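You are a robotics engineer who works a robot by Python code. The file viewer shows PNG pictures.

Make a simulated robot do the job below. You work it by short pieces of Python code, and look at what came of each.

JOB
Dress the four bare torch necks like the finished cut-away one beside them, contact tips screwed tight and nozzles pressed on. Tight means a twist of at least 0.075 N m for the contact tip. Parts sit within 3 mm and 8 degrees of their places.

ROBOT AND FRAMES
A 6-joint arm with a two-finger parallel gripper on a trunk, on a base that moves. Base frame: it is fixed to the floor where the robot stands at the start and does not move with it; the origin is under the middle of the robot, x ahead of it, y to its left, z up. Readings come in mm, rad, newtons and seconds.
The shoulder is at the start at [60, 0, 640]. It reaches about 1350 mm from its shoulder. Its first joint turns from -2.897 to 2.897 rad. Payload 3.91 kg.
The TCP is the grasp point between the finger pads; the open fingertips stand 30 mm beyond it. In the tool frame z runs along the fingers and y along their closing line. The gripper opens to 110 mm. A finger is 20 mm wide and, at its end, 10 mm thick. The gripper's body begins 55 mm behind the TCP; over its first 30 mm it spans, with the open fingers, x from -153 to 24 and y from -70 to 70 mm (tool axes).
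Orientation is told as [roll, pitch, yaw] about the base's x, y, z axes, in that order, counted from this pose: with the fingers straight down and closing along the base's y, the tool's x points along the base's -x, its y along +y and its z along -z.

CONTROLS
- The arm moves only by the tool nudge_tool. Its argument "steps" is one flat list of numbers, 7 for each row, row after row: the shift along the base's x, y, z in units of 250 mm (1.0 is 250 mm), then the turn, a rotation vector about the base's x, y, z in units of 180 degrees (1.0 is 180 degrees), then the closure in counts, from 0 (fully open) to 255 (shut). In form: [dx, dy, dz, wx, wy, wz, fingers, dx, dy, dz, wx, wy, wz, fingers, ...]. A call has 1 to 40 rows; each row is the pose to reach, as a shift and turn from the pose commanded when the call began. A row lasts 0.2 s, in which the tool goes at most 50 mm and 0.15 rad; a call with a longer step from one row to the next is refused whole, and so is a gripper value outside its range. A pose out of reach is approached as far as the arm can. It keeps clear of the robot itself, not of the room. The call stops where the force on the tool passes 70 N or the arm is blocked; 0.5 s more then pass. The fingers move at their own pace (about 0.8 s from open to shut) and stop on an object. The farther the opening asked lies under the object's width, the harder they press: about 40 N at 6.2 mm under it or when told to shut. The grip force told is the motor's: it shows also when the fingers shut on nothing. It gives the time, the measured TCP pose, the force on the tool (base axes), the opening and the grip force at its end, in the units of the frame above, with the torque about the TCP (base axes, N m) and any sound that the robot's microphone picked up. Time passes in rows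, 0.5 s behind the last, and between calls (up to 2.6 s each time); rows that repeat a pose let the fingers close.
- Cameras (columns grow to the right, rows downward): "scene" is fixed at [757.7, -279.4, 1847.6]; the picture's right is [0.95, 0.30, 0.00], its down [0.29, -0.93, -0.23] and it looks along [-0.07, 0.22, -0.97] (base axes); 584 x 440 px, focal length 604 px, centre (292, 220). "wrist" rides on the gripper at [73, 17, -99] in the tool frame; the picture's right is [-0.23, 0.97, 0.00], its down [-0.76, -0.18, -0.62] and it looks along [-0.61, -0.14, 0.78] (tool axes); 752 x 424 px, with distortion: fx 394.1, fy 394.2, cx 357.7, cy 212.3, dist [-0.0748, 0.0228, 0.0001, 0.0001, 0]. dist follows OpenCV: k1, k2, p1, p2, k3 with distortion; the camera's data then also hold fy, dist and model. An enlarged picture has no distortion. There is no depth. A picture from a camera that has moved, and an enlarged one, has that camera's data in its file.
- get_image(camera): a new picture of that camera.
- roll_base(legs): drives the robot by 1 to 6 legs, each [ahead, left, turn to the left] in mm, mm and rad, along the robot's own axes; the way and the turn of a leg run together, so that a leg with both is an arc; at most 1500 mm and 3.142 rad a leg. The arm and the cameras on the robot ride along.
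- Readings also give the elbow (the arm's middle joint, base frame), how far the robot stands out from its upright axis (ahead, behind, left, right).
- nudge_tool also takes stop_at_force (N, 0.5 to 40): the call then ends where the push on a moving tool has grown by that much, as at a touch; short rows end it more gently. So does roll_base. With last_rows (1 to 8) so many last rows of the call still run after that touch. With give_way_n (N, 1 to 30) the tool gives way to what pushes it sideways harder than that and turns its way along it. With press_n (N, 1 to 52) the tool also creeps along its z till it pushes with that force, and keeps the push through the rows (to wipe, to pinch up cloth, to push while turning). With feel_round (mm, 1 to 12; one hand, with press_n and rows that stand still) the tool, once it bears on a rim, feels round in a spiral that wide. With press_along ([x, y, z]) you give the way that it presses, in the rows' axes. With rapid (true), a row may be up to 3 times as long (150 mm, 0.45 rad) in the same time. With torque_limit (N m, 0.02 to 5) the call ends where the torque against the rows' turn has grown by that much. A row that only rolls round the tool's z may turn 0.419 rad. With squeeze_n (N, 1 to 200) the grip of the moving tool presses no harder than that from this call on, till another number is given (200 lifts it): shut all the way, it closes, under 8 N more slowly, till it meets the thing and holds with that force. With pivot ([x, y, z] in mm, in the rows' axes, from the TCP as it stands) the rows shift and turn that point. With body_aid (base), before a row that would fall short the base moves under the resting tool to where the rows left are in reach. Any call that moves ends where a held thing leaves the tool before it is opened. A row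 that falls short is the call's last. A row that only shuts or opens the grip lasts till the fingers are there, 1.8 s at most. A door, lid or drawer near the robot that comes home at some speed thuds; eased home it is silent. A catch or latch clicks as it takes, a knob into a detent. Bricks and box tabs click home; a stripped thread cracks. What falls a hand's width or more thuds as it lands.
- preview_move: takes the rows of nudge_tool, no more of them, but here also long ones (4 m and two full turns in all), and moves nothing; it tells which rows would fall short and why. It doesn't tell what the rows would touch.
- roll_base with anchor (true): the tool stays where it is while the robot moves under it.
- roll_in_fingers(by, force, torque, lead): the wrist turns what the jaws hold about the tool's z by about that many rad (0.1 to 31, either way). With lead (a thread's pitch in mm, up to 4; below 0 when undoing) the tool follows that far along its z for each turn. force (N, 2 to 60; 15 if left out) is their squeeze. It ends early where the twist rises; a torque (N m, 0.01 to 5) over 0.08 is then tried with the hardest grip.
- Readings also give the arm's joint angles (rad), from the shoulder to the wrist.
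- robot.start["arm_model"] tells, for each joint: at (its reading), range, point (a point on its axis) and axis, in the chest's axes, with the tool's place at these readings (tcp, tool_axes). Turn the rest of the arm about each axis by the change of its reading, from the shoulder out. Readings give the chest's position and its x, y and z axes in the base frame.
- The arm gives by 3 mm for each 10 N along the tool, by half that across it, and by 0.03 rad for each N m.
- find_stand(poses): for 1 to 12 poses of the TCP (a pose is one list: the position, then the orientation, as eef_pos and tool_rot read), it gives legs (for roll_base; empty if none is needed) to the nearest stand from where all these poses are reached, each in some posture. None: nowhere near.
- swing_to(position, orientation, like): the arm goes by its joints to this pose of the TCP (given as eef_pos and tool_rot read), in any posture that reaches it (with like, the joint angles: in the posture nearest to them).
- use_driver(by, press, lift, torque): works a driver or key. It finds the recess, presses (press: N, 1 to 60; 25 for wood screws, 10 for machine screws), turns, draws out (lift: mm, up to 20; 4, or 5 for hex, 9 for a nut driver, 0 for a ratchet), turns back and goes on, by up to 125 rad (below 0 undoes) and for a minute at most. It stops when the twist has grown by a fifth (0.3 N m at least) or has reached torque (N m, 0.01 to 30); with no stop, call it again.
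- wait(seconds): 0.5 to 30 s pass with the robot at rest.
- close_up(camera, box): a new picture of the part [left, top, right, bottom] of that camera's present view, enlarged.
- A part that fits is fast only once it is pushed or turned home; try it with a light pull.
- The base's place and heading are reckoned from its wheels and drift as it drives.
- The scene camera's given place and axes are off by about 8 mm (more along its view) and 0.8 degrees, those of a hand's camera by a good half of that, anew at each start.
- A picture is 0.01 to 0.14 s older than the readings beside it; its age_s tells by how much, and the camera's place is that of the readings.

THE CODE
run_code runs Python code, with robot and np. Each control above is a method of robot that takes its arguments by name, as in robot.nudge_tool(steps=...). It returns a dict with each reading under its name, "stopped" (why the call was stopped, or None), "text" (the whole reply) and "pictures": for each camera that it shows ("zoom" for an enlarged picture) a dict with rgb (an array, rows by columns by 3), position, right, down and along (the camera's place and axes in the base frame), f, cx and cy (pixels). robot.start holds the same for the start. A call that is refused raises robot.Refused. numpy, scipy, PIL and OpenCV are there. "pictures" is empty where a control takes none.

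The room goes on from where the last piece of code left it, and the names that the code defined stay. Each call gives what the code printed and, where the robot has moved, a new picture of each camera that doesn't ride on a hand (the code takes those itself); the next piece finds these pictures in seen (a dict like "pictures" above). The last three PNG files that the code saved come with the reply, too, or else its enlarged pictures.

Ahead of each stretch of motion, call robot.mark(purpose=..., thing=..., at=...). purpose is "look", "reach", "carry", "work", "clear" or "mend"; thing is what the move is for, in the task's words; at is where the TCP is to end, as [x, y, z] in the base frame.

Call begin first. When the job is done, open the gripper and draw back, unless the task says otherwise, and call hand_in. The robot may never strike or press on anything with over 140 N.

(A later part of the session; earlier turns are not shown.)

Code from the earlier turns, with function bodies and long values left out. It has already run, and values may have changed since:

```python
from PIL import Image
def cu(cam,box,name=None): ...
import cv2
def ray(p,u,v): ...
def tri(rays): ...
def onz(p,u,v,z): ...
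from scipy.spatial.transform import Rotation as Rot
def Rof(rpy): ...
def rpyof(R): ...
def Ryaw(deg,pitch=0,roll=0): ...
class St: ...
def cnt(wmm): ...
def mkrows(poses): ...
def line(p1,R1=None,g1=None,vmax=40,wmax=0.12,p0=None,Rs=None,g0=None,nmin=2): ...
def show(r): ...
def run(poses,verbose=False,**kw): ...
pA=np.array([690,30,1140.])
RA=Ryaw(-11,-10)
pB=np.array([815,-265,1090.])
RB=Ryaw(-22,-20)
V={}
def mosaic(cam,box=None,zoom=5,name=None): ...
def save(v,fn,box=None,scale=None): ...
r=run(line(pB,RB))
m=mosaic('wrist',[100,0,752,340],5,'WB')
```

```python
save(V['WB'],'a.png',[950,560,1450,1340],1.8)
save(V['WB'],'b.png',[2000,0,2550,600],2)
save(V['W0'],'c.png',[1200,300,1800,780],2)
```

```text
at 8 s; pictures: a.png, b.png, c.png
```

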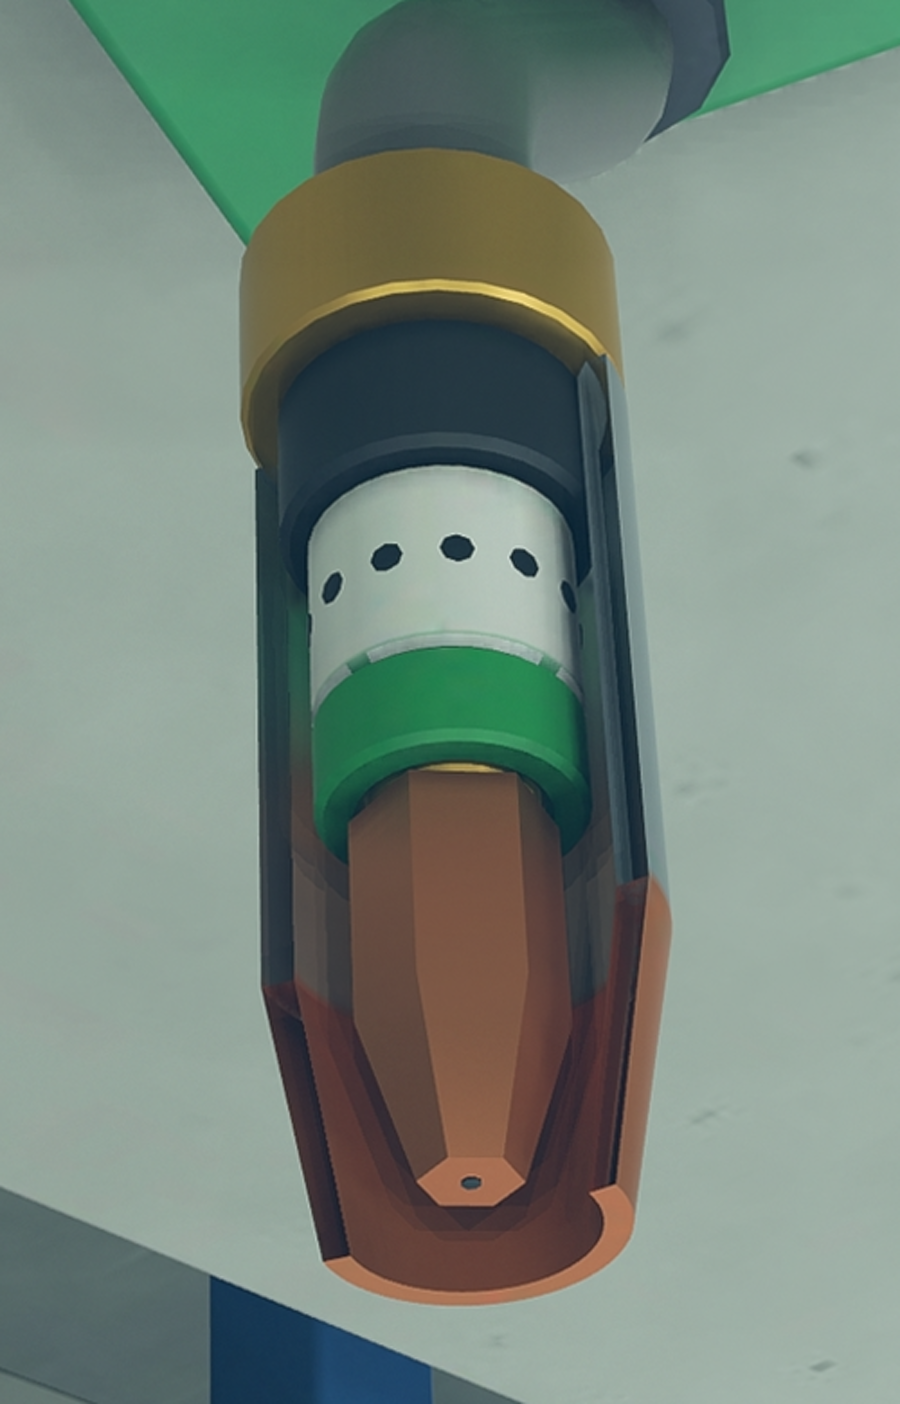

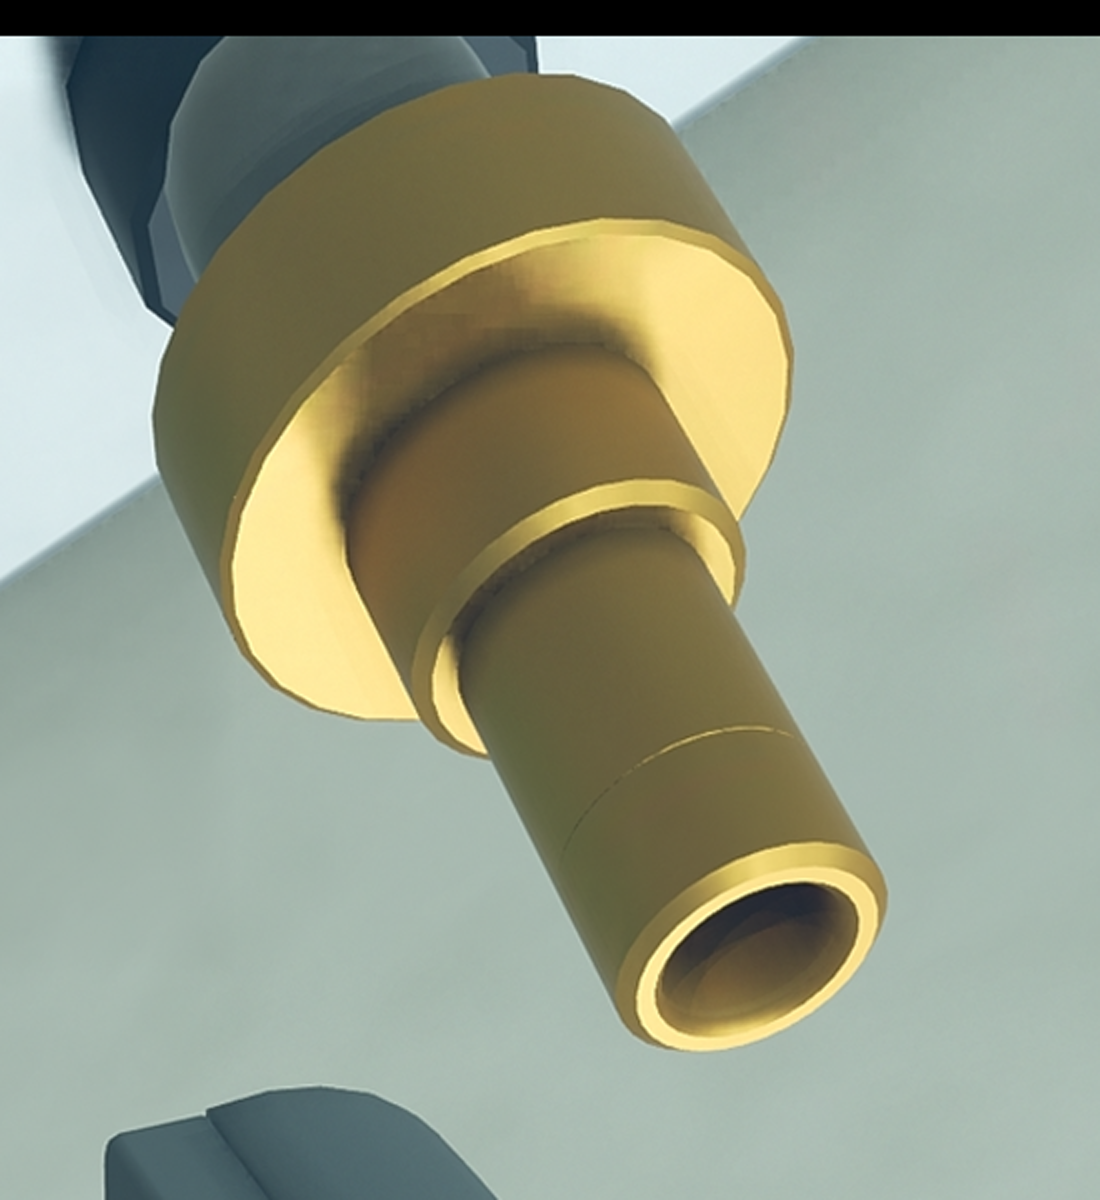

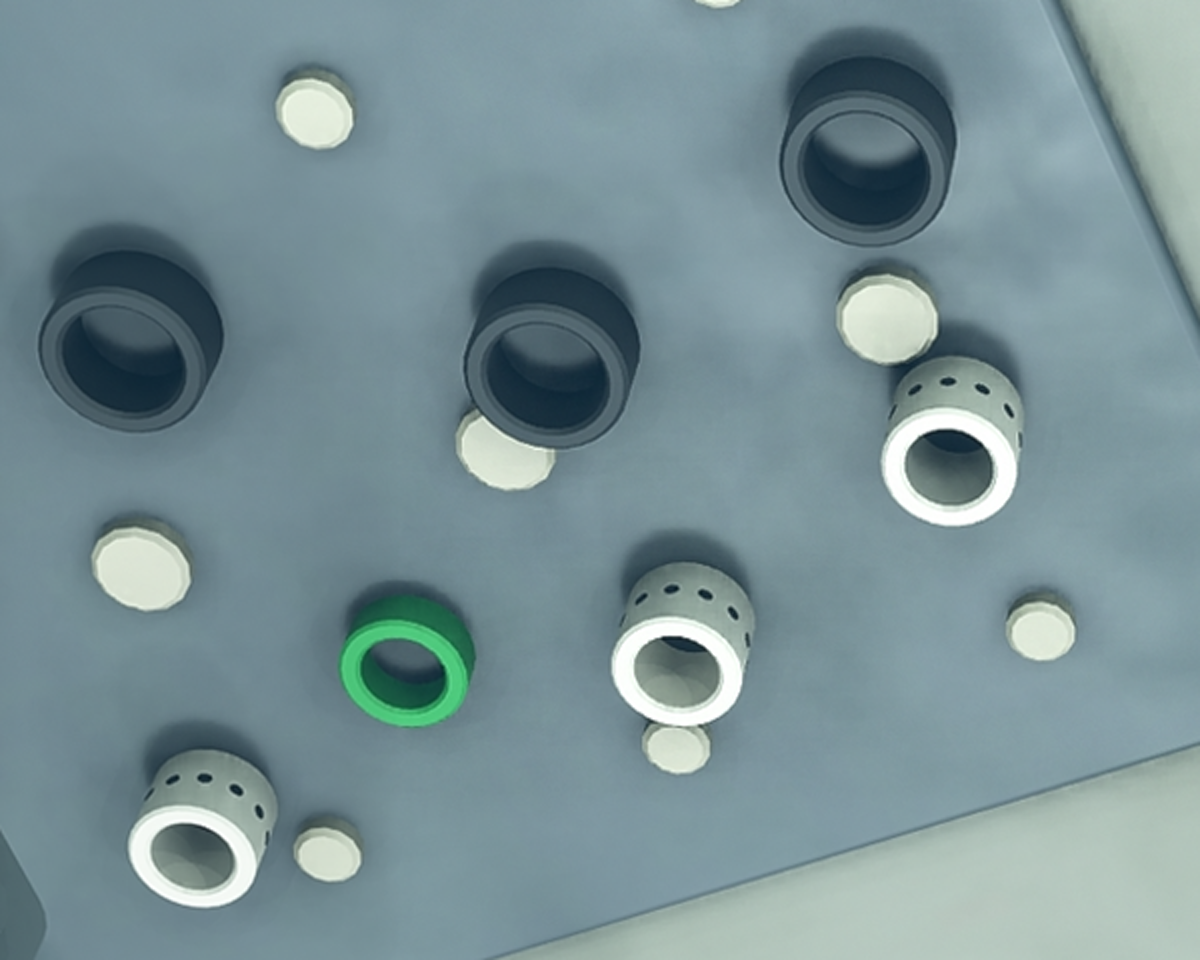

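```python
from scipy.optimize import least_squares
from scipy.ndimage import map_coordinates, gaussian_filter
def proj(v,X):
    X=np.atleast_2d(X)-np.array(v['position'])
    a=X@np.array(v['along'])
    return np.stack([v['cx']+v['f']*(X@np.array(v['right']))/a, v['cy']+v['f']*(X@np.array(v['down']))/a],-1)
def circ(c,r,n=72,a0=0,a1=2*np.pi,ax=None):
    t=np.linspace(a0,a1,n,endpoint=False)
    P=np.stack([r*np.cos(t),r*np.sin(t),0*t],-1)
    if ax is not None: P=P@ax.T
    return np.array(c)+P
def samp(v,uv):
    if 'sm' not in v: v['sm']=cv2.GaussianBlur(v['rgb'].astype(np.float32),(0,0),0.8)
    return np.stack([map_coordinates(v['sm'][...,k],[uv[...,1],uv[...,0]],order=1,mode='nearest') for k in range(3)],-1)
def edges(v,c,r,win,n=72,pol=0,ang=None,ax=None):
    # search radially (in mm) for the strongest colour edge
    t=np.linspace(0,2*np.pi,n,endpoint=False) if ang is None else ang
    dr=np.linspace(-win,win,41); D=np.stack([np.cos(t),np.sin(t),0*t],-1)
    if ax is not None: D=D@ax.T
    P=np.array(c)+D[:,None,:]*(r+dr)[None,:,None]
    uv=proj(v,P.reshape(-1,3)).reshape(len(t),-1,2); I=samp(v,uv)
    G=np.gradient(I,axis=1)
    g=np.linalg.norm(G,axis=-1) if pol==0 else pol*G.sum(-1)
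    k=np.argmax(g[:,1:-1],1)+1; i=np.arange(len(t))
    a,b,c_=g[i,k-1],g[i,k],g[i,k+1]; off=np.clip(0.5*(a-c_)/(a-2*b+c_-1e-9),-.5,.5)
    pts=uv[i,k]+off[:,None]*(uv[i,k+1]-uv[i,k-1])/2
    return pts,b
def backz(v,uv,z):
    d=np.array(v['along'])+((uv[:,0]-v['cx'])/v['f'])[:,None]*np.array(v['right'])+((uv[:,1]-v['cy'])/v['f'])[:,None]*np.array(v['down'])
    o=np.array(v['position']); return o+d*((z-o[2])/d[:,2])[:,None]
def fitcirc(v,c,r,pol=0,wins=(1.5,0.8,0.5),ang=None,fixr=False):
    c=np.array(c,float)
    for win in wins:
        pts,g=edges(v,c,r,win,pol=pol,ang=ang); P=backz(v,pts,c[2])
        wgt=np.clip(g/np.median(g),0,1)
        f=lambda x:np.append(wgt*(np.hypot(P[:,0]-x[0],P[:,1]-x[1])-x[2]),(x[2]-r)*(100 if fixr else 0))
        s=least_squares(f,[c[0],c[1],r],loss='cauchy',f_scale=0.08)
        c[:2]=s.x[:2]; r=s.x[2]
    return c,r,float(np.median(np.abs(s.fun))),pts
def draw(v,curves,box=None,scale=None,fn='a.png',pts=None):
    im=v['rgb']
    if box is None:
        a=np.concatenate([proj(v,c) for c in curves]); box=[int(max(0,a[:,0].min()-40)),int(max(0,a[:,1].min()-40)),int(a[:,0].max()+40),int(a[:,1].max()+40)]
    im=im[box[1]:box[3],box[0]:box[2]]
    if scale is None: scale=min(3,1300/im.shape[1],1300/im.shape[0])
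    im=cv2.resize(im,None,fx=scale,fy=scale,interpolation=cv2.INTER_CUBIC if scale>1 else cv2.INTER_AREA).copy()
    for c in curves:
        for q in proj(v,c):
            q=(q-np.array(box[:2])+0.5)*scale-0.5
            cv2.circle(im,(int(round(q[0])),int(round(q[1]))),1,(255,0,0),-1)
    if fn: Image.fromarray(im).save(fn)
    return im
clk={'S0':(0.59778,dict(b1=(381,114),b2=(390,223),b3=(323,321),b4=(313,574),w1=(470,137),w2=(490,242),w3=(471,410),w4=(278,440),g1=(455,326),g2=(430,574),g3=(405,645),g4=(222,1054),
 p1=(318,128),P2=(429,147),p3=(542,166),p4=(296,242),P5=(409,262),p6=(523,281),p7=(273,359),P8=(387,379),p9=(503,398),p10=(249,479),P11=(366,499),p12=(483,520),
 z1=(369,734),z2=(345,873),z3=(319,1017),z4=(292,1165),t1=(197,716),t2=(171,850),t3=(144,989),t4=(117,1132),n1=(788,307),n2=(759,521),n3=(728,744),n4=(696,979),t5=(599,1352))),
 'W0':(0.71283,dict(b1=(1163,273),b2=(1050,345),b3=(900,339),w1=(1194,379),w2=(1096,452),w3=(925,516),w4=(742,372),g1=(999,453),g4=(261,595),p1=(1110,203),P2=(1171,327),p3=(1226,438),p4=(967,253),p7=(831,302),P8=(905,416),p9=(972,518),p10=(701,349),z2=(393,703),z3=(282,738),z4=(175,772),t1=(415,484),t2=(297,525),t3=(184,565),t4=(75,603))),
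 'WA':(0.43695,dict(b4=(499,44),w3=(718,53),g2=(580,117),g3=(521,142),g4=(215,240),p9=(751,52),p12=(650,114),z1=(414,240),z2=(332,290),z3=(260,335),z4=(194,375),t1=(305,87),t2=(224,151),t3=(151,207),t4=(87,258),n1=(898,382),n2=(721,451),n3=(575,508))),
 'WB':(0.40404,dict(n4=(961,192),t5=(489,491)))}
X0={}
for k in clk['S0'][1]:
    rs=[ray(V[n],*(np.array(d[k])/s)) for n,(s,d) in clk.items() if k in d]
    if len(rs)>1:
        X,e=tri(rs); X0[k]=X; print(k,X,np.round(e,1))
```

```text
b1 [657.19 182.35 894.88] [1.3 1.3]
b2 [677.13 131.17 892.17] [1.2 1.2]
b3 [662.    75.86 890.32] [2.1 2.1]
b4 [693.51 -44.94 897.84] [1.1 1.1]
w1 [700.77 181.54 898.16] [0.6 0.6]
w2 [724.65 133.76 896.54] [0.6 0.6]
w3 [740.61  49.8  893.88] [2.7 4.  5.6]
w4 [659.91  12.8  893.62] [2.2 2.2]
g1 [720.85  92.3  888.06] [1.1 1.1]
g2 [742.44 -28.99 893.05] [0.8 0.8]
g3 [741.4  -63.4  891.74] [0.3 0.3]
g4 [ 720.61 -258.73  881.36] [3.2 3.3 1.3]
p1 [629.99 170.2  887.35] [1.7 1.7]
P2 [683.07 176.53 886.68] [1. 1.]
p3 [736.89 183.08 885.75] [0.2 0.2]
p4 [637.27 112.1  884.81] [1.9 1.9]
p7 [644.68  53.53 882.95] [2.4 2.4]
P8 [698.21  59.84 882.88] [1.8 1.8]
p9 [752.48  63.58 882.86] [2.5 3.4 5.2]
p10 [652.01  -5.37 881.55] [2.8 2.8]
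p12 [757.92   3.13 889.65] [1.4 1.4]
z1 [ 739.32 -116.68  945.95] [0.3 0.3]
z2 [ 748.08 -174.72  942.11] [1.7 2.8 1.5]
z3 [ 755.72 -234.01  940.96] [2.3 2.8 0.7]
z4 [ 763.01 -293.48  940.33] [2.7 3.  0.4]
t1 [ 667.75 -124.82  914.01] [3.6 3.6 2.3]
t2 [ 675.07 -183.63  912.56] [3.8 3.3 1.8]
t3 [ 682.38 -243.18  911.2 ] [3.8 3.3 1.1]
t4 [ 689.92 -302.93  910.18] [3.7 3.  0.9]
n1 [ 848.88   78.46 1031.  ] [5.1 5.1]
n2 [ 860.04   -8.96 1030.24] [3.6 3.6]
n3 [ 871.48  -96.44 1029.15] [2.3 2.3]
n4 [ 885.17 -188.97 1022.62] [5.5 5.5]
t5 [ 879.36 -323.55 1053.21] [3. 3.]
at 8 s; pictures: none, as the robot has not moved
```

```python
rad={'b':8.0,'w':6.1,'g':6.1,'p':4.6,'P':6.6,'z':8.5,'n':4.0,'t':0.6}
obs={}
tiles=[]
for n,(s,d) in clk.items():
    v=V[n]
    for k,uv in d.items():
        zz=X0[k][2] if k in X0 else 885
        c=onz(v,*(np.array(uv)/s),zz)
        if k[0]=='t':
            c2,r2,e,pts=fitcirc(v,c,0.6,pol=1,wins=(0.55,0.4))
        elif k[0] in 'pP':
            c2,r2,e,pts=fitcirc(v,c,rad[k[0]],pol=-1,wins=(1.2,0.6,0.4))
        else:
            c2,r2,e,pts=fitcirc(v,c,rad[k[0]],pol=1,wins=(1.2,0.6,0.4))
        obs[(n,k)]=dict(uv=proj(v,c2)[0],c=c2,r=r2,e=e,pts=pts)
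        q=proj(v,c2)[0].astype(int); h=55
        im=draw(v,[circ(c2,r2,24)],[max(0,q[0]-h),max(0,q[1]-h),q[0]+h,q[1]+h],1.3,None)
        t=np.zeros((143,143,3),np.uint8); t[:im.shape[0],:im.shape[1]]=im[:143,:143]
        cv2.putText(t,f'{n} {k} {r2:.2f}',(2,12),0,0.45,(255,255,0),1); tiles.append(t)
def sheet(tiles,nc,fn):
    tiles=list(tiles)
    while len(tiles)%nc: tiles.append(np.zeros_like(tiles[0]))
    Image.fromarray(np.vstack([np.hstack(tiles[i:i+nc]) for i in range(0,len(tiles),nc)])).save(fn)
sheet(tiles,10,'a.png')
```

```text
at 8 s; pictures: a.png
```

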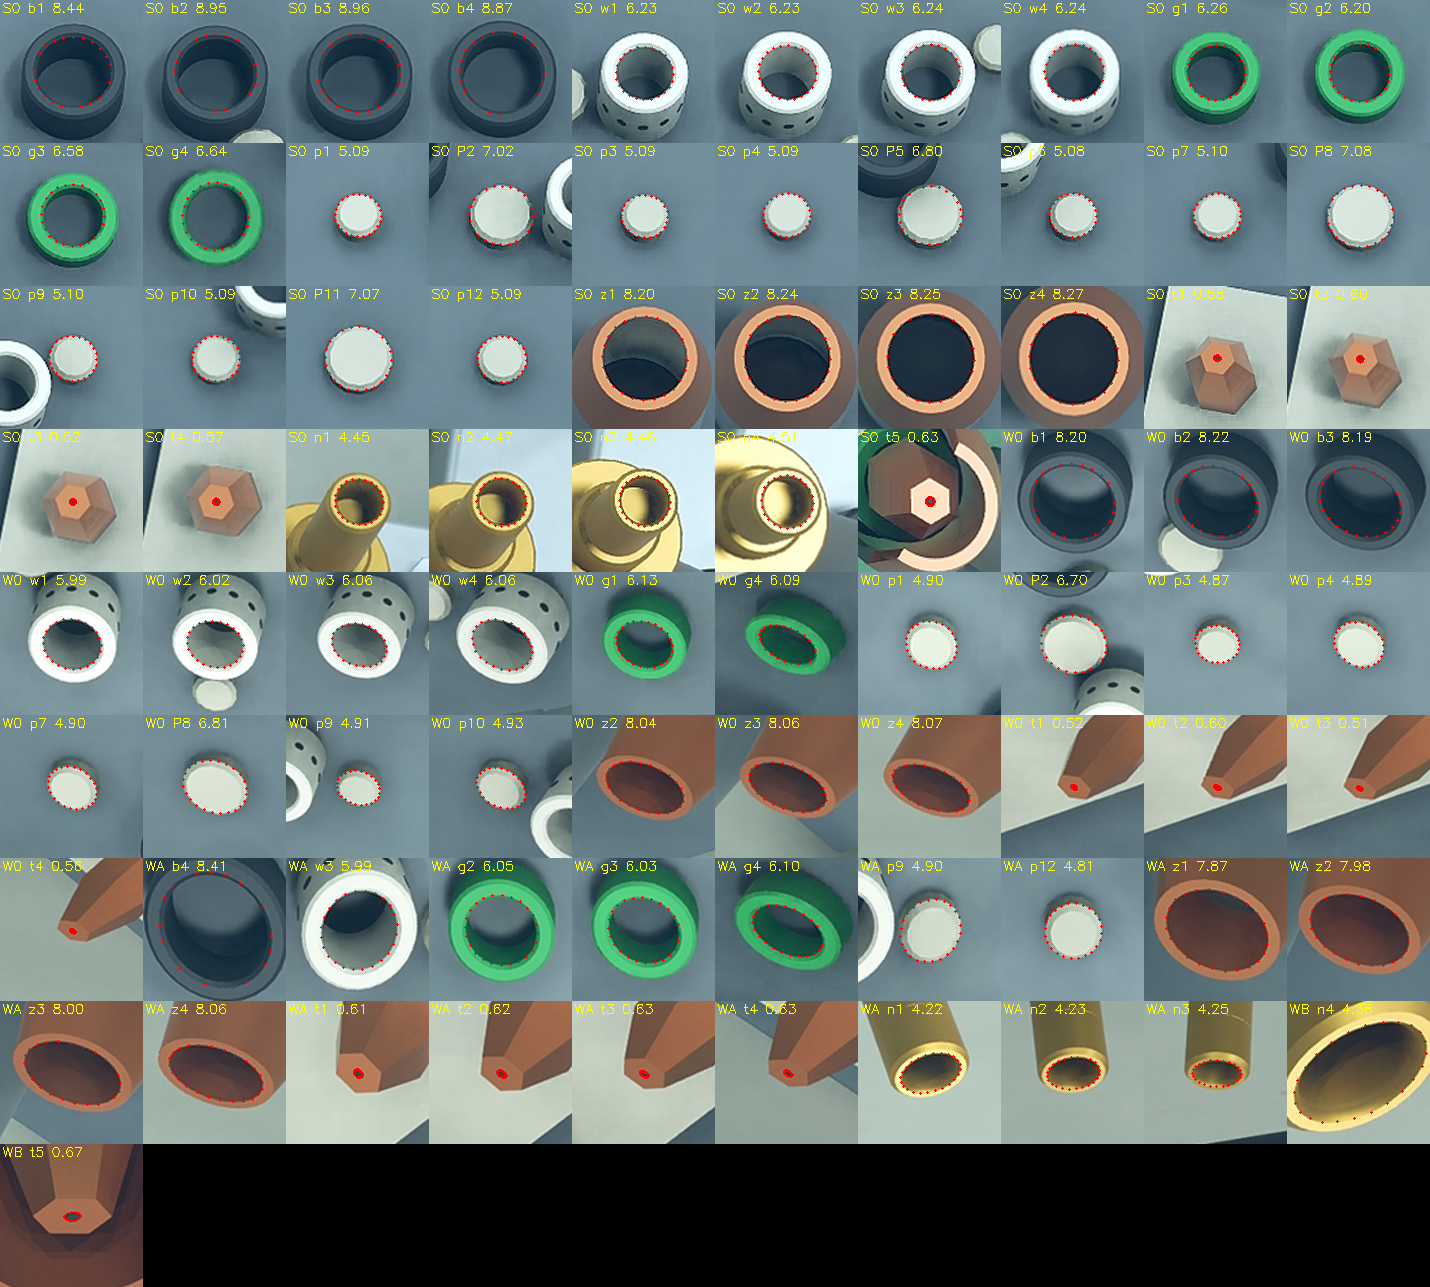

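```python
def camM(v): return np.stack([v['right'],v['down'],v['along']],1).astype(float)
for n,v in V.items():
    if 'raw' not in v: v['raw']=dict(position=np.array(v['position'],float),M=camM(v),f=v['f'])
    if v['cam']=='wrist': print(n, v['R'].T@(v['raw']['position']-v['p']), (v['R'].T@v['raw']['M']).round(4).tolist())
def corrected(v,cal,dv=None):
    r=v['raw']; M=r['M']; U,_,Vt=np.linalg.svd(M); M=U@Vt
    if v['cam']=='wrist':
        pos=r['position']+v['R']@cal['wt']; M=M@Rot.from_rotvec(cal['wr']).as_matrix(); f=r['f']*(1+cal['wf'])
    else:
        pos=r['position']+cal['st']; M=M@Rot.from_rotvec(cal['sr']).as_matrix(); f=r['f']*(1+cal['sf'])
    if dv is not None:
        Q=Rot.from_rotvec(dv[3:]).as_matrix(); pos=v['p']+Q@(pos-v['p'])+dv[:3]; M=Q@M
    return dict(position=pos,right=M[:,0],down=M[:,1],along=M[:,2],f=f,cx=v['cx'],cy=v['cy'])
def BA(obs,sv=0.5,sr=0.0015,sf=0.003,verbose=True,extra=None):
    keys=sorted({k for n,k in obs}); views=sorted({n for n,k in obs if V[n]['cam']=='wrist'})
    cls=sorted({k[0].lower() for k in keys})
    x0=np.zeros(14+6*len(views)+3*len(keys)+len(cls))
    for i,k in enumerate(keys):
        x0[14+6*len(views)+3*i:][:3]=X0[k] if k in X0 else [o['c'] for (n,kk),o in obs.items() if kk==k][0]
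    for j,c in enumerate(cls): x0[-len(cls)+j]=np.mean([x0[14+6*len(views)+3*i+2] for i,k in enumerate(keys) if k[0].lower()==c])
    byv={n:[k for (m,k) in obs if m==n] for n in {n for n,k in obs}}
    def unpack(x):
        cal=dict(wt=x[0:3],wr=x[3:6],wf=x[6],st=x[7:10],sr=x[10:13],sf=x[13])
        dv={n:x[14+6*i:20+6*i] for i,n in enumerate(views)}
        X={k:x[14+6*len(views)+3*i:][:3] for i,k in enumerate(keys)}
        return cal,dv,X,dict(zip(cls,x[-len(cls):]))
    def res(x,det=False):
        cal,dv,X,zc=unpack(x); out=[]; D={}
        for n,ks in byv.items():
            c=corrected(V[n],cal,dv.get(n)); P=np.array([X[k] for k in ks])
            e=proj(c,P)-np.array([obs[(n,k)]['uv'] for k in ks])
            sg=np.array([obs[(n,k)].get('sg',1.5 if k[0] in 'b' else (1.0 if k[0] in 'pP' else 0.6)) for k in ks])
            out.append((e/sg[:,None]).ravel()); D[n]=(ks,e)
        out+=[cal['wt']/3,cal['wr']/0.006,[cal['wf']/sf],cal['st']/8,cal['sr']/0.01,[cal['sf']/sf]]
        for n in views: out+=[dv[n][:3]/sv,dv[n][3:]/sr]
        out.append([(X[k][2]-zc[k[0].lower()])/0.3 for k in keys if k not in('t5',)])
        if extra: out.append(extra(cal,dv,X))
        return D if det else np.concatenate(out)
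    s=least_squares(res,x0,x_scale='jac',loss='soft_l1',f_scale=2)
    cal,dv,X,zc=unpack(s.x)
    if verbose:
        sd=np.sqrt(np.diag(np.linalg.pinv(s.jac.T@s.jac)))
        print('cost',s.cost,'wt',cal['wt'],sd[:3],'wr',np.degrees(cal['wr']),np.degrees(sd[3:6]),'wf',round(cal['wf'],4),'st',cal['st'],'sr',np.degrees(cal['sr']),'sf',round(cal['sf'],4))
        for n,(ks,e) in res(s.x,True).items(): print(n,len(ks),'rms',np.sqrt((e**2).mean()).round(2),'max',ks[np.argmax(np.abs(e).max(1))],np.abs(e).max().round(1), '' if n not in dv else (dv[n][:3],np.degrees(dv[n][3:])))
        print({k:round(z,1) for k,z in zc.items()})
    return cal,dv,X
cal,dv,X=BA(obs)
for k in X: print(k,X[k])
```

```text
W0 [ 73.4   17.4  -99.61] [[-0.2267, -0.7608, -0.6082], [0.974, -0.1787, -0.1395], [-0.0026, -0.6239, 0.7815]]
WA [  72.26   16.04 -100.26] [[-0.2255, -0.7608, -0.6086], [0.9742, -0.1764, -0.1407], [-0.0004, -0.6245, 0.781]]
WB [ 71.89  16.6  -99.87] [[-0.2269, -0.7607, -0.608], [0.974, -0.1782, -0.1405], [-0.0015, -0.624, 0.7815]]
cost 5.4265953674907115 wt [ 0.74  1.8  -0.14] [2.29 2.87 2.79] wr [ 0.29 -0.22  0.21] [0.15 0.13 0.14] wf -0.001 st [ -0.44  -5.2  -10.28] sr [-0.21  0.3   0.41] sf 0.0012
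S0 37 rms 0.15 max b4 0.6 
WB 2 rms 0.03 max t5 0.0 (array([-0.01,  0.03,  0.17]), array([ 0.01, -0.01, -0.01]))
W0 24 rms 0.14 max b1 0.5 (array([-0.18, -0.06,  0.17]), array([ 0.01,  0.  , -0.04]))
WA 18 rms 0.12 max b4 0.5 (array([ 0.19,  0.05, -0.31]), array([-0.02,  0.02,  0.03]))
{'b': np.float64(874.5), 'g': np.float64(870.5), 'n': np.float64(1019.6), 'p': np.float64(866.1), 't': np.float64(901.1), 'w': np.float64(878.6), 'z': np.float64(931.1)}
P11 [710.    -6.22 866.09]
P2 [689.47 172.68 866.07]
P5 [696.56 112.81 866.09]
P8 [703.16  53.4  866.08]
b1 [662.95 178.85 874.46]
b2 [682.7  126.05 874.52]
b3 [666.61  69.6  874.5 ]
b4 [697.57 -49.54 874.57]
g1 [726.72  85.78 870.48]
g2 [748.56 -33.33 870.39]
g3 [746.78 -68.61 870.69]
g4 [ 721.67 -267.26  870.63]
n1 [ 856.74   76.09 1019.66]
n2 [ 867.02  -13.45 1019.64]
n3 [ 877.24 -102.92 1019.64]
n4 [ 887.53 -192.49 1019.58]
p1 [634.88 166.39 866.13]
p10 [655.36 -12.52 866.05]
p12 [764.67   0.05 866.06]
p3 [744.12 178.91 866.1 ]
p4 [641.71 106.77 866.08]
p6 [751.   119.29 866.09]
p7 [648.54  47.12 866.07]
p9 [757.82  59.68 866.11]
t1 [ 669.03 -131.82  901.11]
t2 [ 675.86 -191.52  901.03]
t3 [ 682.72 -251.19  901.02]
t4 [ 689.57 -310.89  901.06]
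t5 [ 883.17 -329.06 1047.44]
w1 [707.53 177.22 878.61]
w2 [731.06 128.37 878.56]
w3 [745.64  45.8  878.55]
w4 [663.94   5.54 878.49]
z1 [ 743.58 -123.28  931.1 ]
z2 [ 750.42 -182.94  931.09]
z3 [ 757.27 -242.64  931.06]
z4 [ 764.09 -302.32  931.06]
at 8 s; pictures: none, as the robot has not moved
```

```python
def applycal():
    for n,v in V.items():
        if 'raw' not in v: v['raw']=dict(position=np.array(v['position'],float),M=camM(v),f=v['f'])
        v.update(corrected(v,cal,dv.get(n)))
applycal()
def axz(v,uv,c):
    # height and radius where a silhouette/near-side pixel ray comes closest to vertical axis c
    o,d=ray(v,*uv); t=((np.array(c[:2])-o[:2])@d[:2])/(d[:2]@d[:2]); P=o+t*d
    return P[2],np.hypot(*(P[:2]-c[:2]))
n4=X['n4']
cv=[circ([*n4[:2],z],r,40) for z,r in [(1019.6,4.3),(1019.0,5.6),(996,7.6),(984,13.5),(984,7.6),(972,13.5),(996,5.6)]]
draw(V['WB'],cv,fn='a.png')
s=X['t5']
cv=[circ([*s[:2],z],r,40) for z,r in [(984,13.5),(996,10.7),(1012,8.8),(1020,8.8),(1052.5,8.1),(1052.5,10)]]
draw(V['WB'],cv,[950,560,1450,1340],1.7,fn='b.png')
cv=[circ([*X[k][:2],z],r,30) for k in ['n1','n2','n3','n4'] for z,r in [(1019.0,5.6),(996,7.6),(984,13.5),(972,13.5)]]
draw(V['WA'],cv,fn='c.png')
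```

```text
at 8 s; pictures: a.png, b.png, c.png
```

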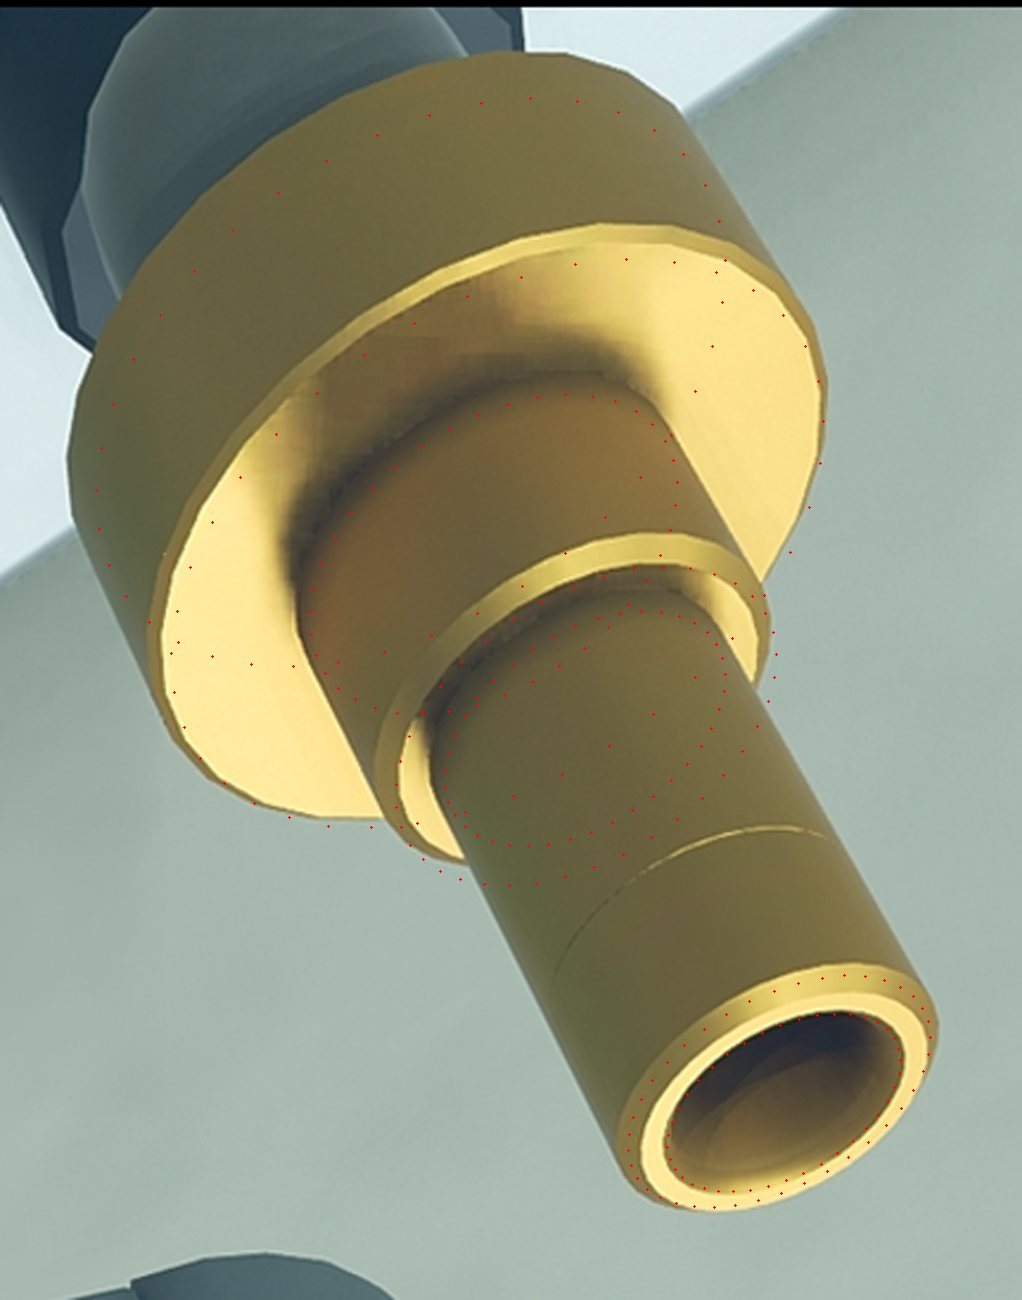

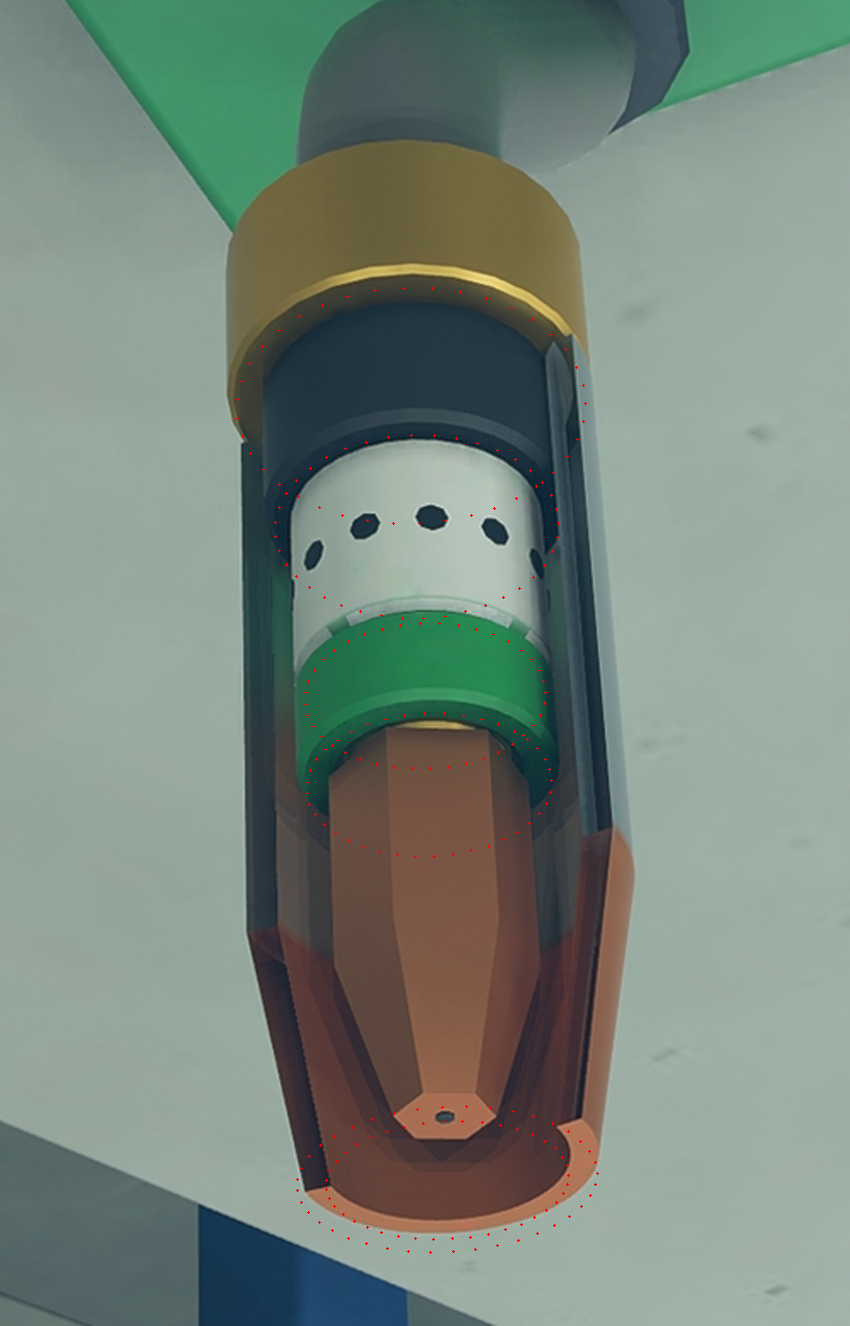

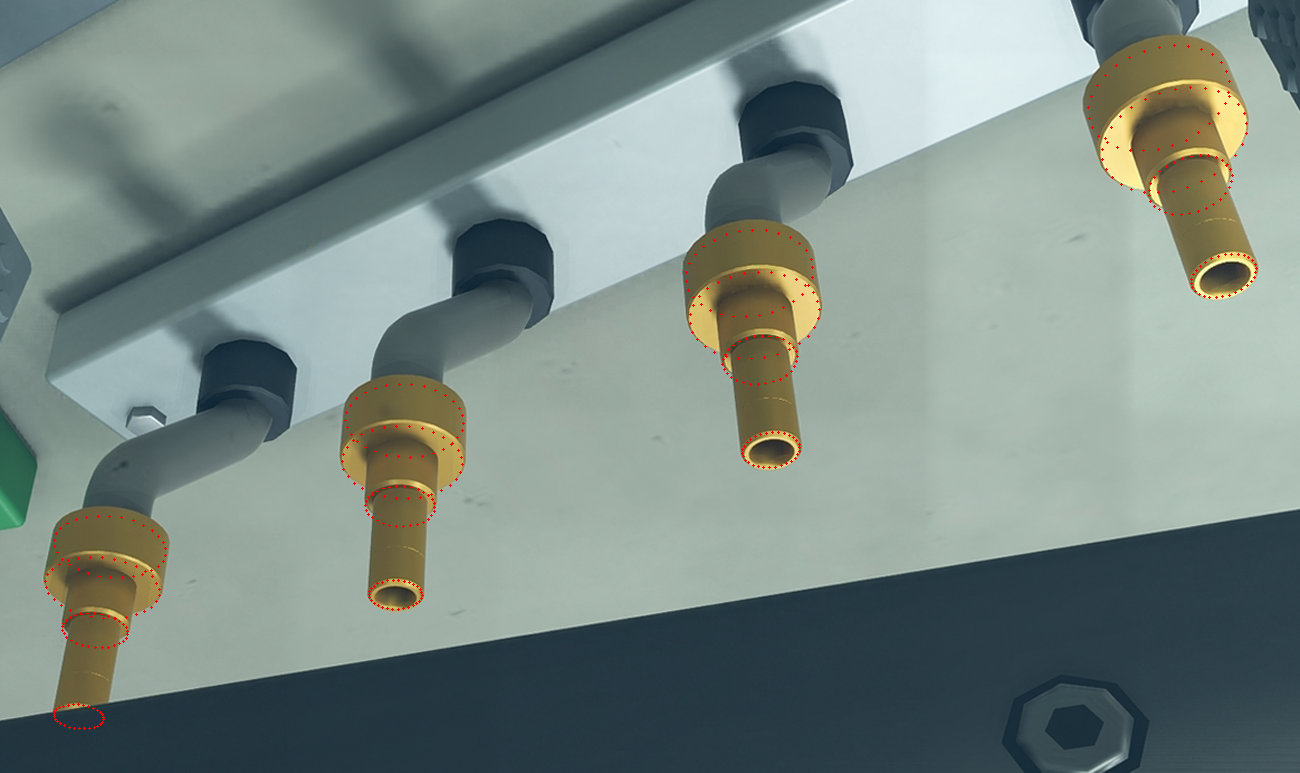

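```python
def toolcam(v):
    # camera in the tool frame (nominal hand-eye + calibration)
    M=Mnom@Rot.from_rotvec(cal['wr']).as_matrix()
    return dict(position=tnom+cal['wt'],right=M[:,0],down=M[:,1],along=M[:,2],f=v['raw']['f']*(1+cal['wf']),cx=v['cx'],cy=v['cy'],rgb=v['rgb'])
ws=[v for v in V.values() if v['cam']=='wrist']
Mnom=Rot.from_matrix(np.array([v['R'].T@v['raw']['M'] for v in ws])).mean().as_matrix()
tnom=np.mean([v['R'].T@(v['raw']['position']-v['p']) for v in ws],0)
print(tnom,Mnom.round(4).tolist())
tc=toolcam(V['WB'])
def seg(a,b,n=20): return np.linspace(a,b,n)
def fing(y):
    return [seg([10,y,30],[-10,y,30]),seg([10,y,30],[10,y,-30],60),seg([-10,y,30],[-10,y,-30],60),seg([10,y,30],[10,y+np.sign(y)*10,30],10)]
draw(tc,fing(55),fn='a.png',box=[1950,480,2750,1400]); draw(tc,fing(-55),fn='b.png',box=[50,830,800,1720])
```

```text
[ 72.52  16.68 -99.91] [[-0.2264, -0.7608, -0.6082], [0.974, -0.1778, -0.1402], [-0.0015, -0.6242, 0.7813]]
at 8 s; pictures: a.png, b.png
```

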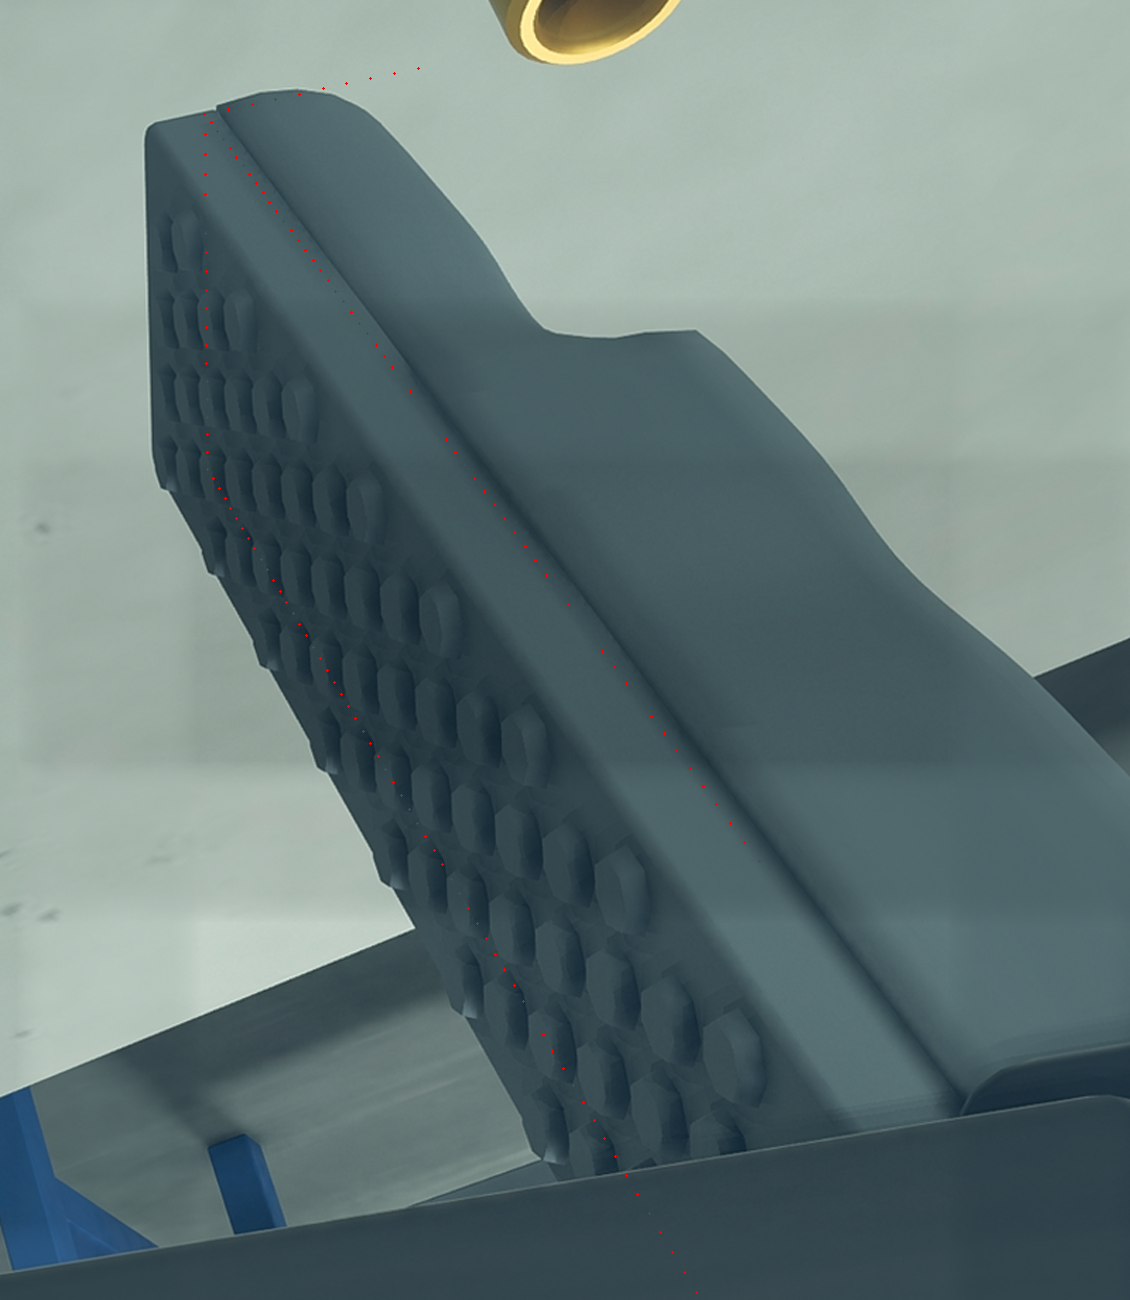

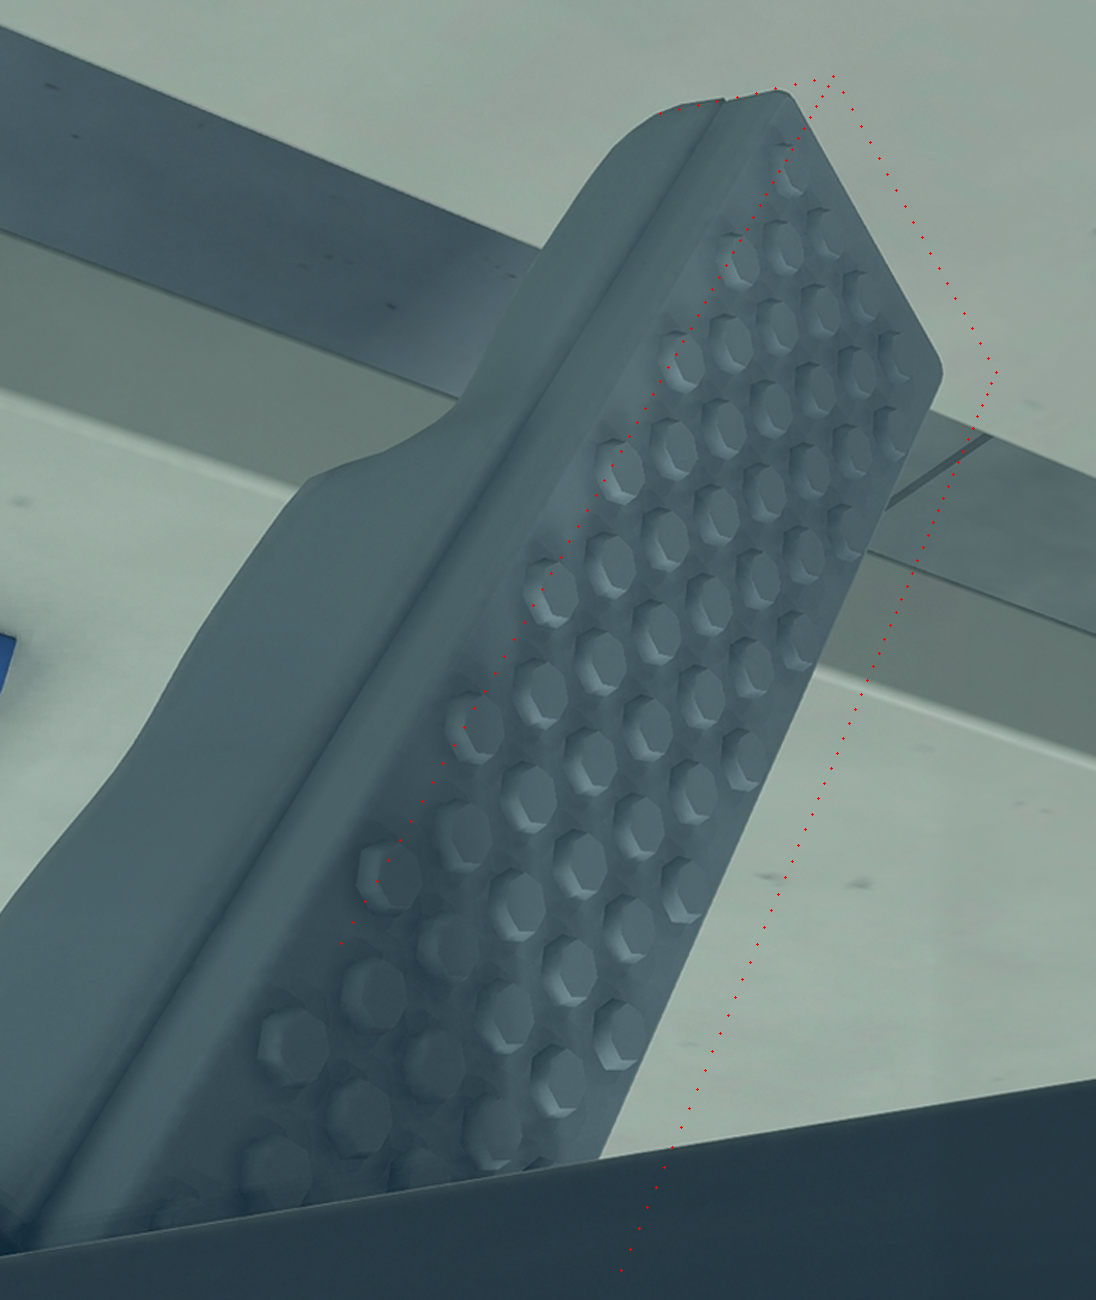

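```python
fuv=np.array([[1950+145/1.413,480+125/1.413],[1950+154/1.413,480+472/1.413],[50+789/1.4607,830+87/1.4607],[50+947/1.4607,830+371/1.4607]])
fX=np.array([[10,55.3,30],[-10,55.3,30],[10,-55.3,30],[-10,-55.3,30]])
def tcam(cal,v):
    M=Mnom@Rot.from_rotvec(cal['wr']).as_matrix()
    return dict(position=tnom+cal['wt'],right=M[:,0],down=M[:,1],along=M[:,2],f=v['raw']['f']*(1+cal['wf']),cx=v['cx'],cy=v['cy'])
def extra(cal,dv,X): return ((proj(tcam(cal,V['WB']),fX)-fuv)/4).ravel()
cal,dv,X=BA(obs,extra=extra); print(extra(cal,dv,X)*4); applycal()
for k in X:
    if k[0] not in 'pP': print(k,X[k])
# outer sizes
for k,n,r in [('b1','W0',11),('b4','WA',11),('w3','WA',8.9),('w1','W0',8.9),('g2','WA',8.9),('g1','W0',8.9),('z1','WA',10)]:
    c,r2,e,_=fitcirc(V[n],X[k]-[0,0,0.5],r,wins=(1,0.6)); print(k,c,r2,e)
m=862.5+X['g2'][2]-870.5
cv=[circ([*X['z1'][:2],z],r,40) for z,r in [(m,13.5),(m+46,13.5),(m+68.5,10)]]+[circ([*X['g2'][:2],z],r,30) for z,r in [(m,9)]]+[circ([*X['b4'][:2],z],r,30) for z,r in [(m,11)]]+[circ([*X['t1'][:2],z],r,30) for z,r in [(m+10.5,7),(m+26,7)]]
draw(V['WA'],cv,fn='a.png')
```

```text
cost 6.97873186322423 wt [ 1.08  4.54 -1.09] [0.45 0.35 0.5 ] wr [ 0.28 -0.17  0.19] [0.13 0.1  0.1 ] wf -0.001 st [-0.03 -2.6  -9.09] sr [-0.21  0.3   0.36] sf 0.0012
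S0 37 rms 0.15 max b4 0.6 
WB 2 rms 0.03 max t5 0.0 (array([-0.03,  0.01,  0.19]), array([ 0.01, -0.01, -0.01]))
W0 24 rms 0.14 max b1 0.5 (array([-0.17, -0.06,  0.18]), array([ 0.  ,  0.  , -0.03]))
WA 18 rms 0.12 max b4 0.5 (array([ 0.2 ,  0.05, -0.34]), array([-0.02,  0.02,  0.03]))
{'b': np.float64(875.2), 'g': np.float64(871.3), 'n': np.float64(1020.4), 'p': np.float64(866.8), 't': np.float64(901.7), 'w': np.float64(879.3), 'z': np.float64(931.8)}
[ 0.46 -0.93 -0.73  1.71 -1.74 -3.62  2.55  2.94]
b1 [663.04 181.79 875.16]
b2 [682.85 128.97 875.22]
b3 [666.79  72.47 875.2 ]
b4 [697.87 -46.7  875.27]
g1 [726.93  88.72 871.19]
g2 [748.87 -30.45 871.09]
g3 [747.12 -65.75 871.4 ]
g4 [ 722.16 -264.52  871.32]
n1 [ 857.01   79.1  1020.47]
n2 [ 867.36  -10.49 1020.44]
n3 [ 877.66 -100.   1020.45]
n4 [ 888.02 -189.61 1020.38]
t1 [ 669.37 -129.06  901.8 ]
t2 [ 676.26 -188.79  901.72]
t3 [ 683.17 -248.49  901.7 ]
t4 [ 690.06 -308.21  901.75]
t5 [ 883.76 -326.26 1048.25]
w1 [707.64 180.19 879.32]
w2 [731.24 131.33 879.28]
w3 [745.89  48.72 879.27]
w4 [664.17   8.38 879.2 ]
z1 [ 743.95 -120.46  931.82]
z2 [ 750.84 -180.16  931.82]
z3 [ 757.75 -239.88  931.79]
z4 [ 764.62 -299.58  931.78]
b1 [663.52 181.61 874.66] 11.493260998312092 0.03176168971209467
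b4 [697.86 -46.71 874.77] 11.49001669080701 0.02990266366440153
w3 [746.05  48.76 878.77] 9.51228404043101 0.02671491693232468
w1 [707.87 180.03 878.82] 9.48974160725352 0.03136095242536108
g2 [749.31 -30.38 870.59] 9.303449732541448 0.08993325359002036
g1 [727.21  88.51 870.69] 9.384909366080175 0.06463653929889891
z1 [ 744.17 -120.75  931.32] 10.215665874139775 0.022139996538546924
at 8 s; pictures: a.png
```

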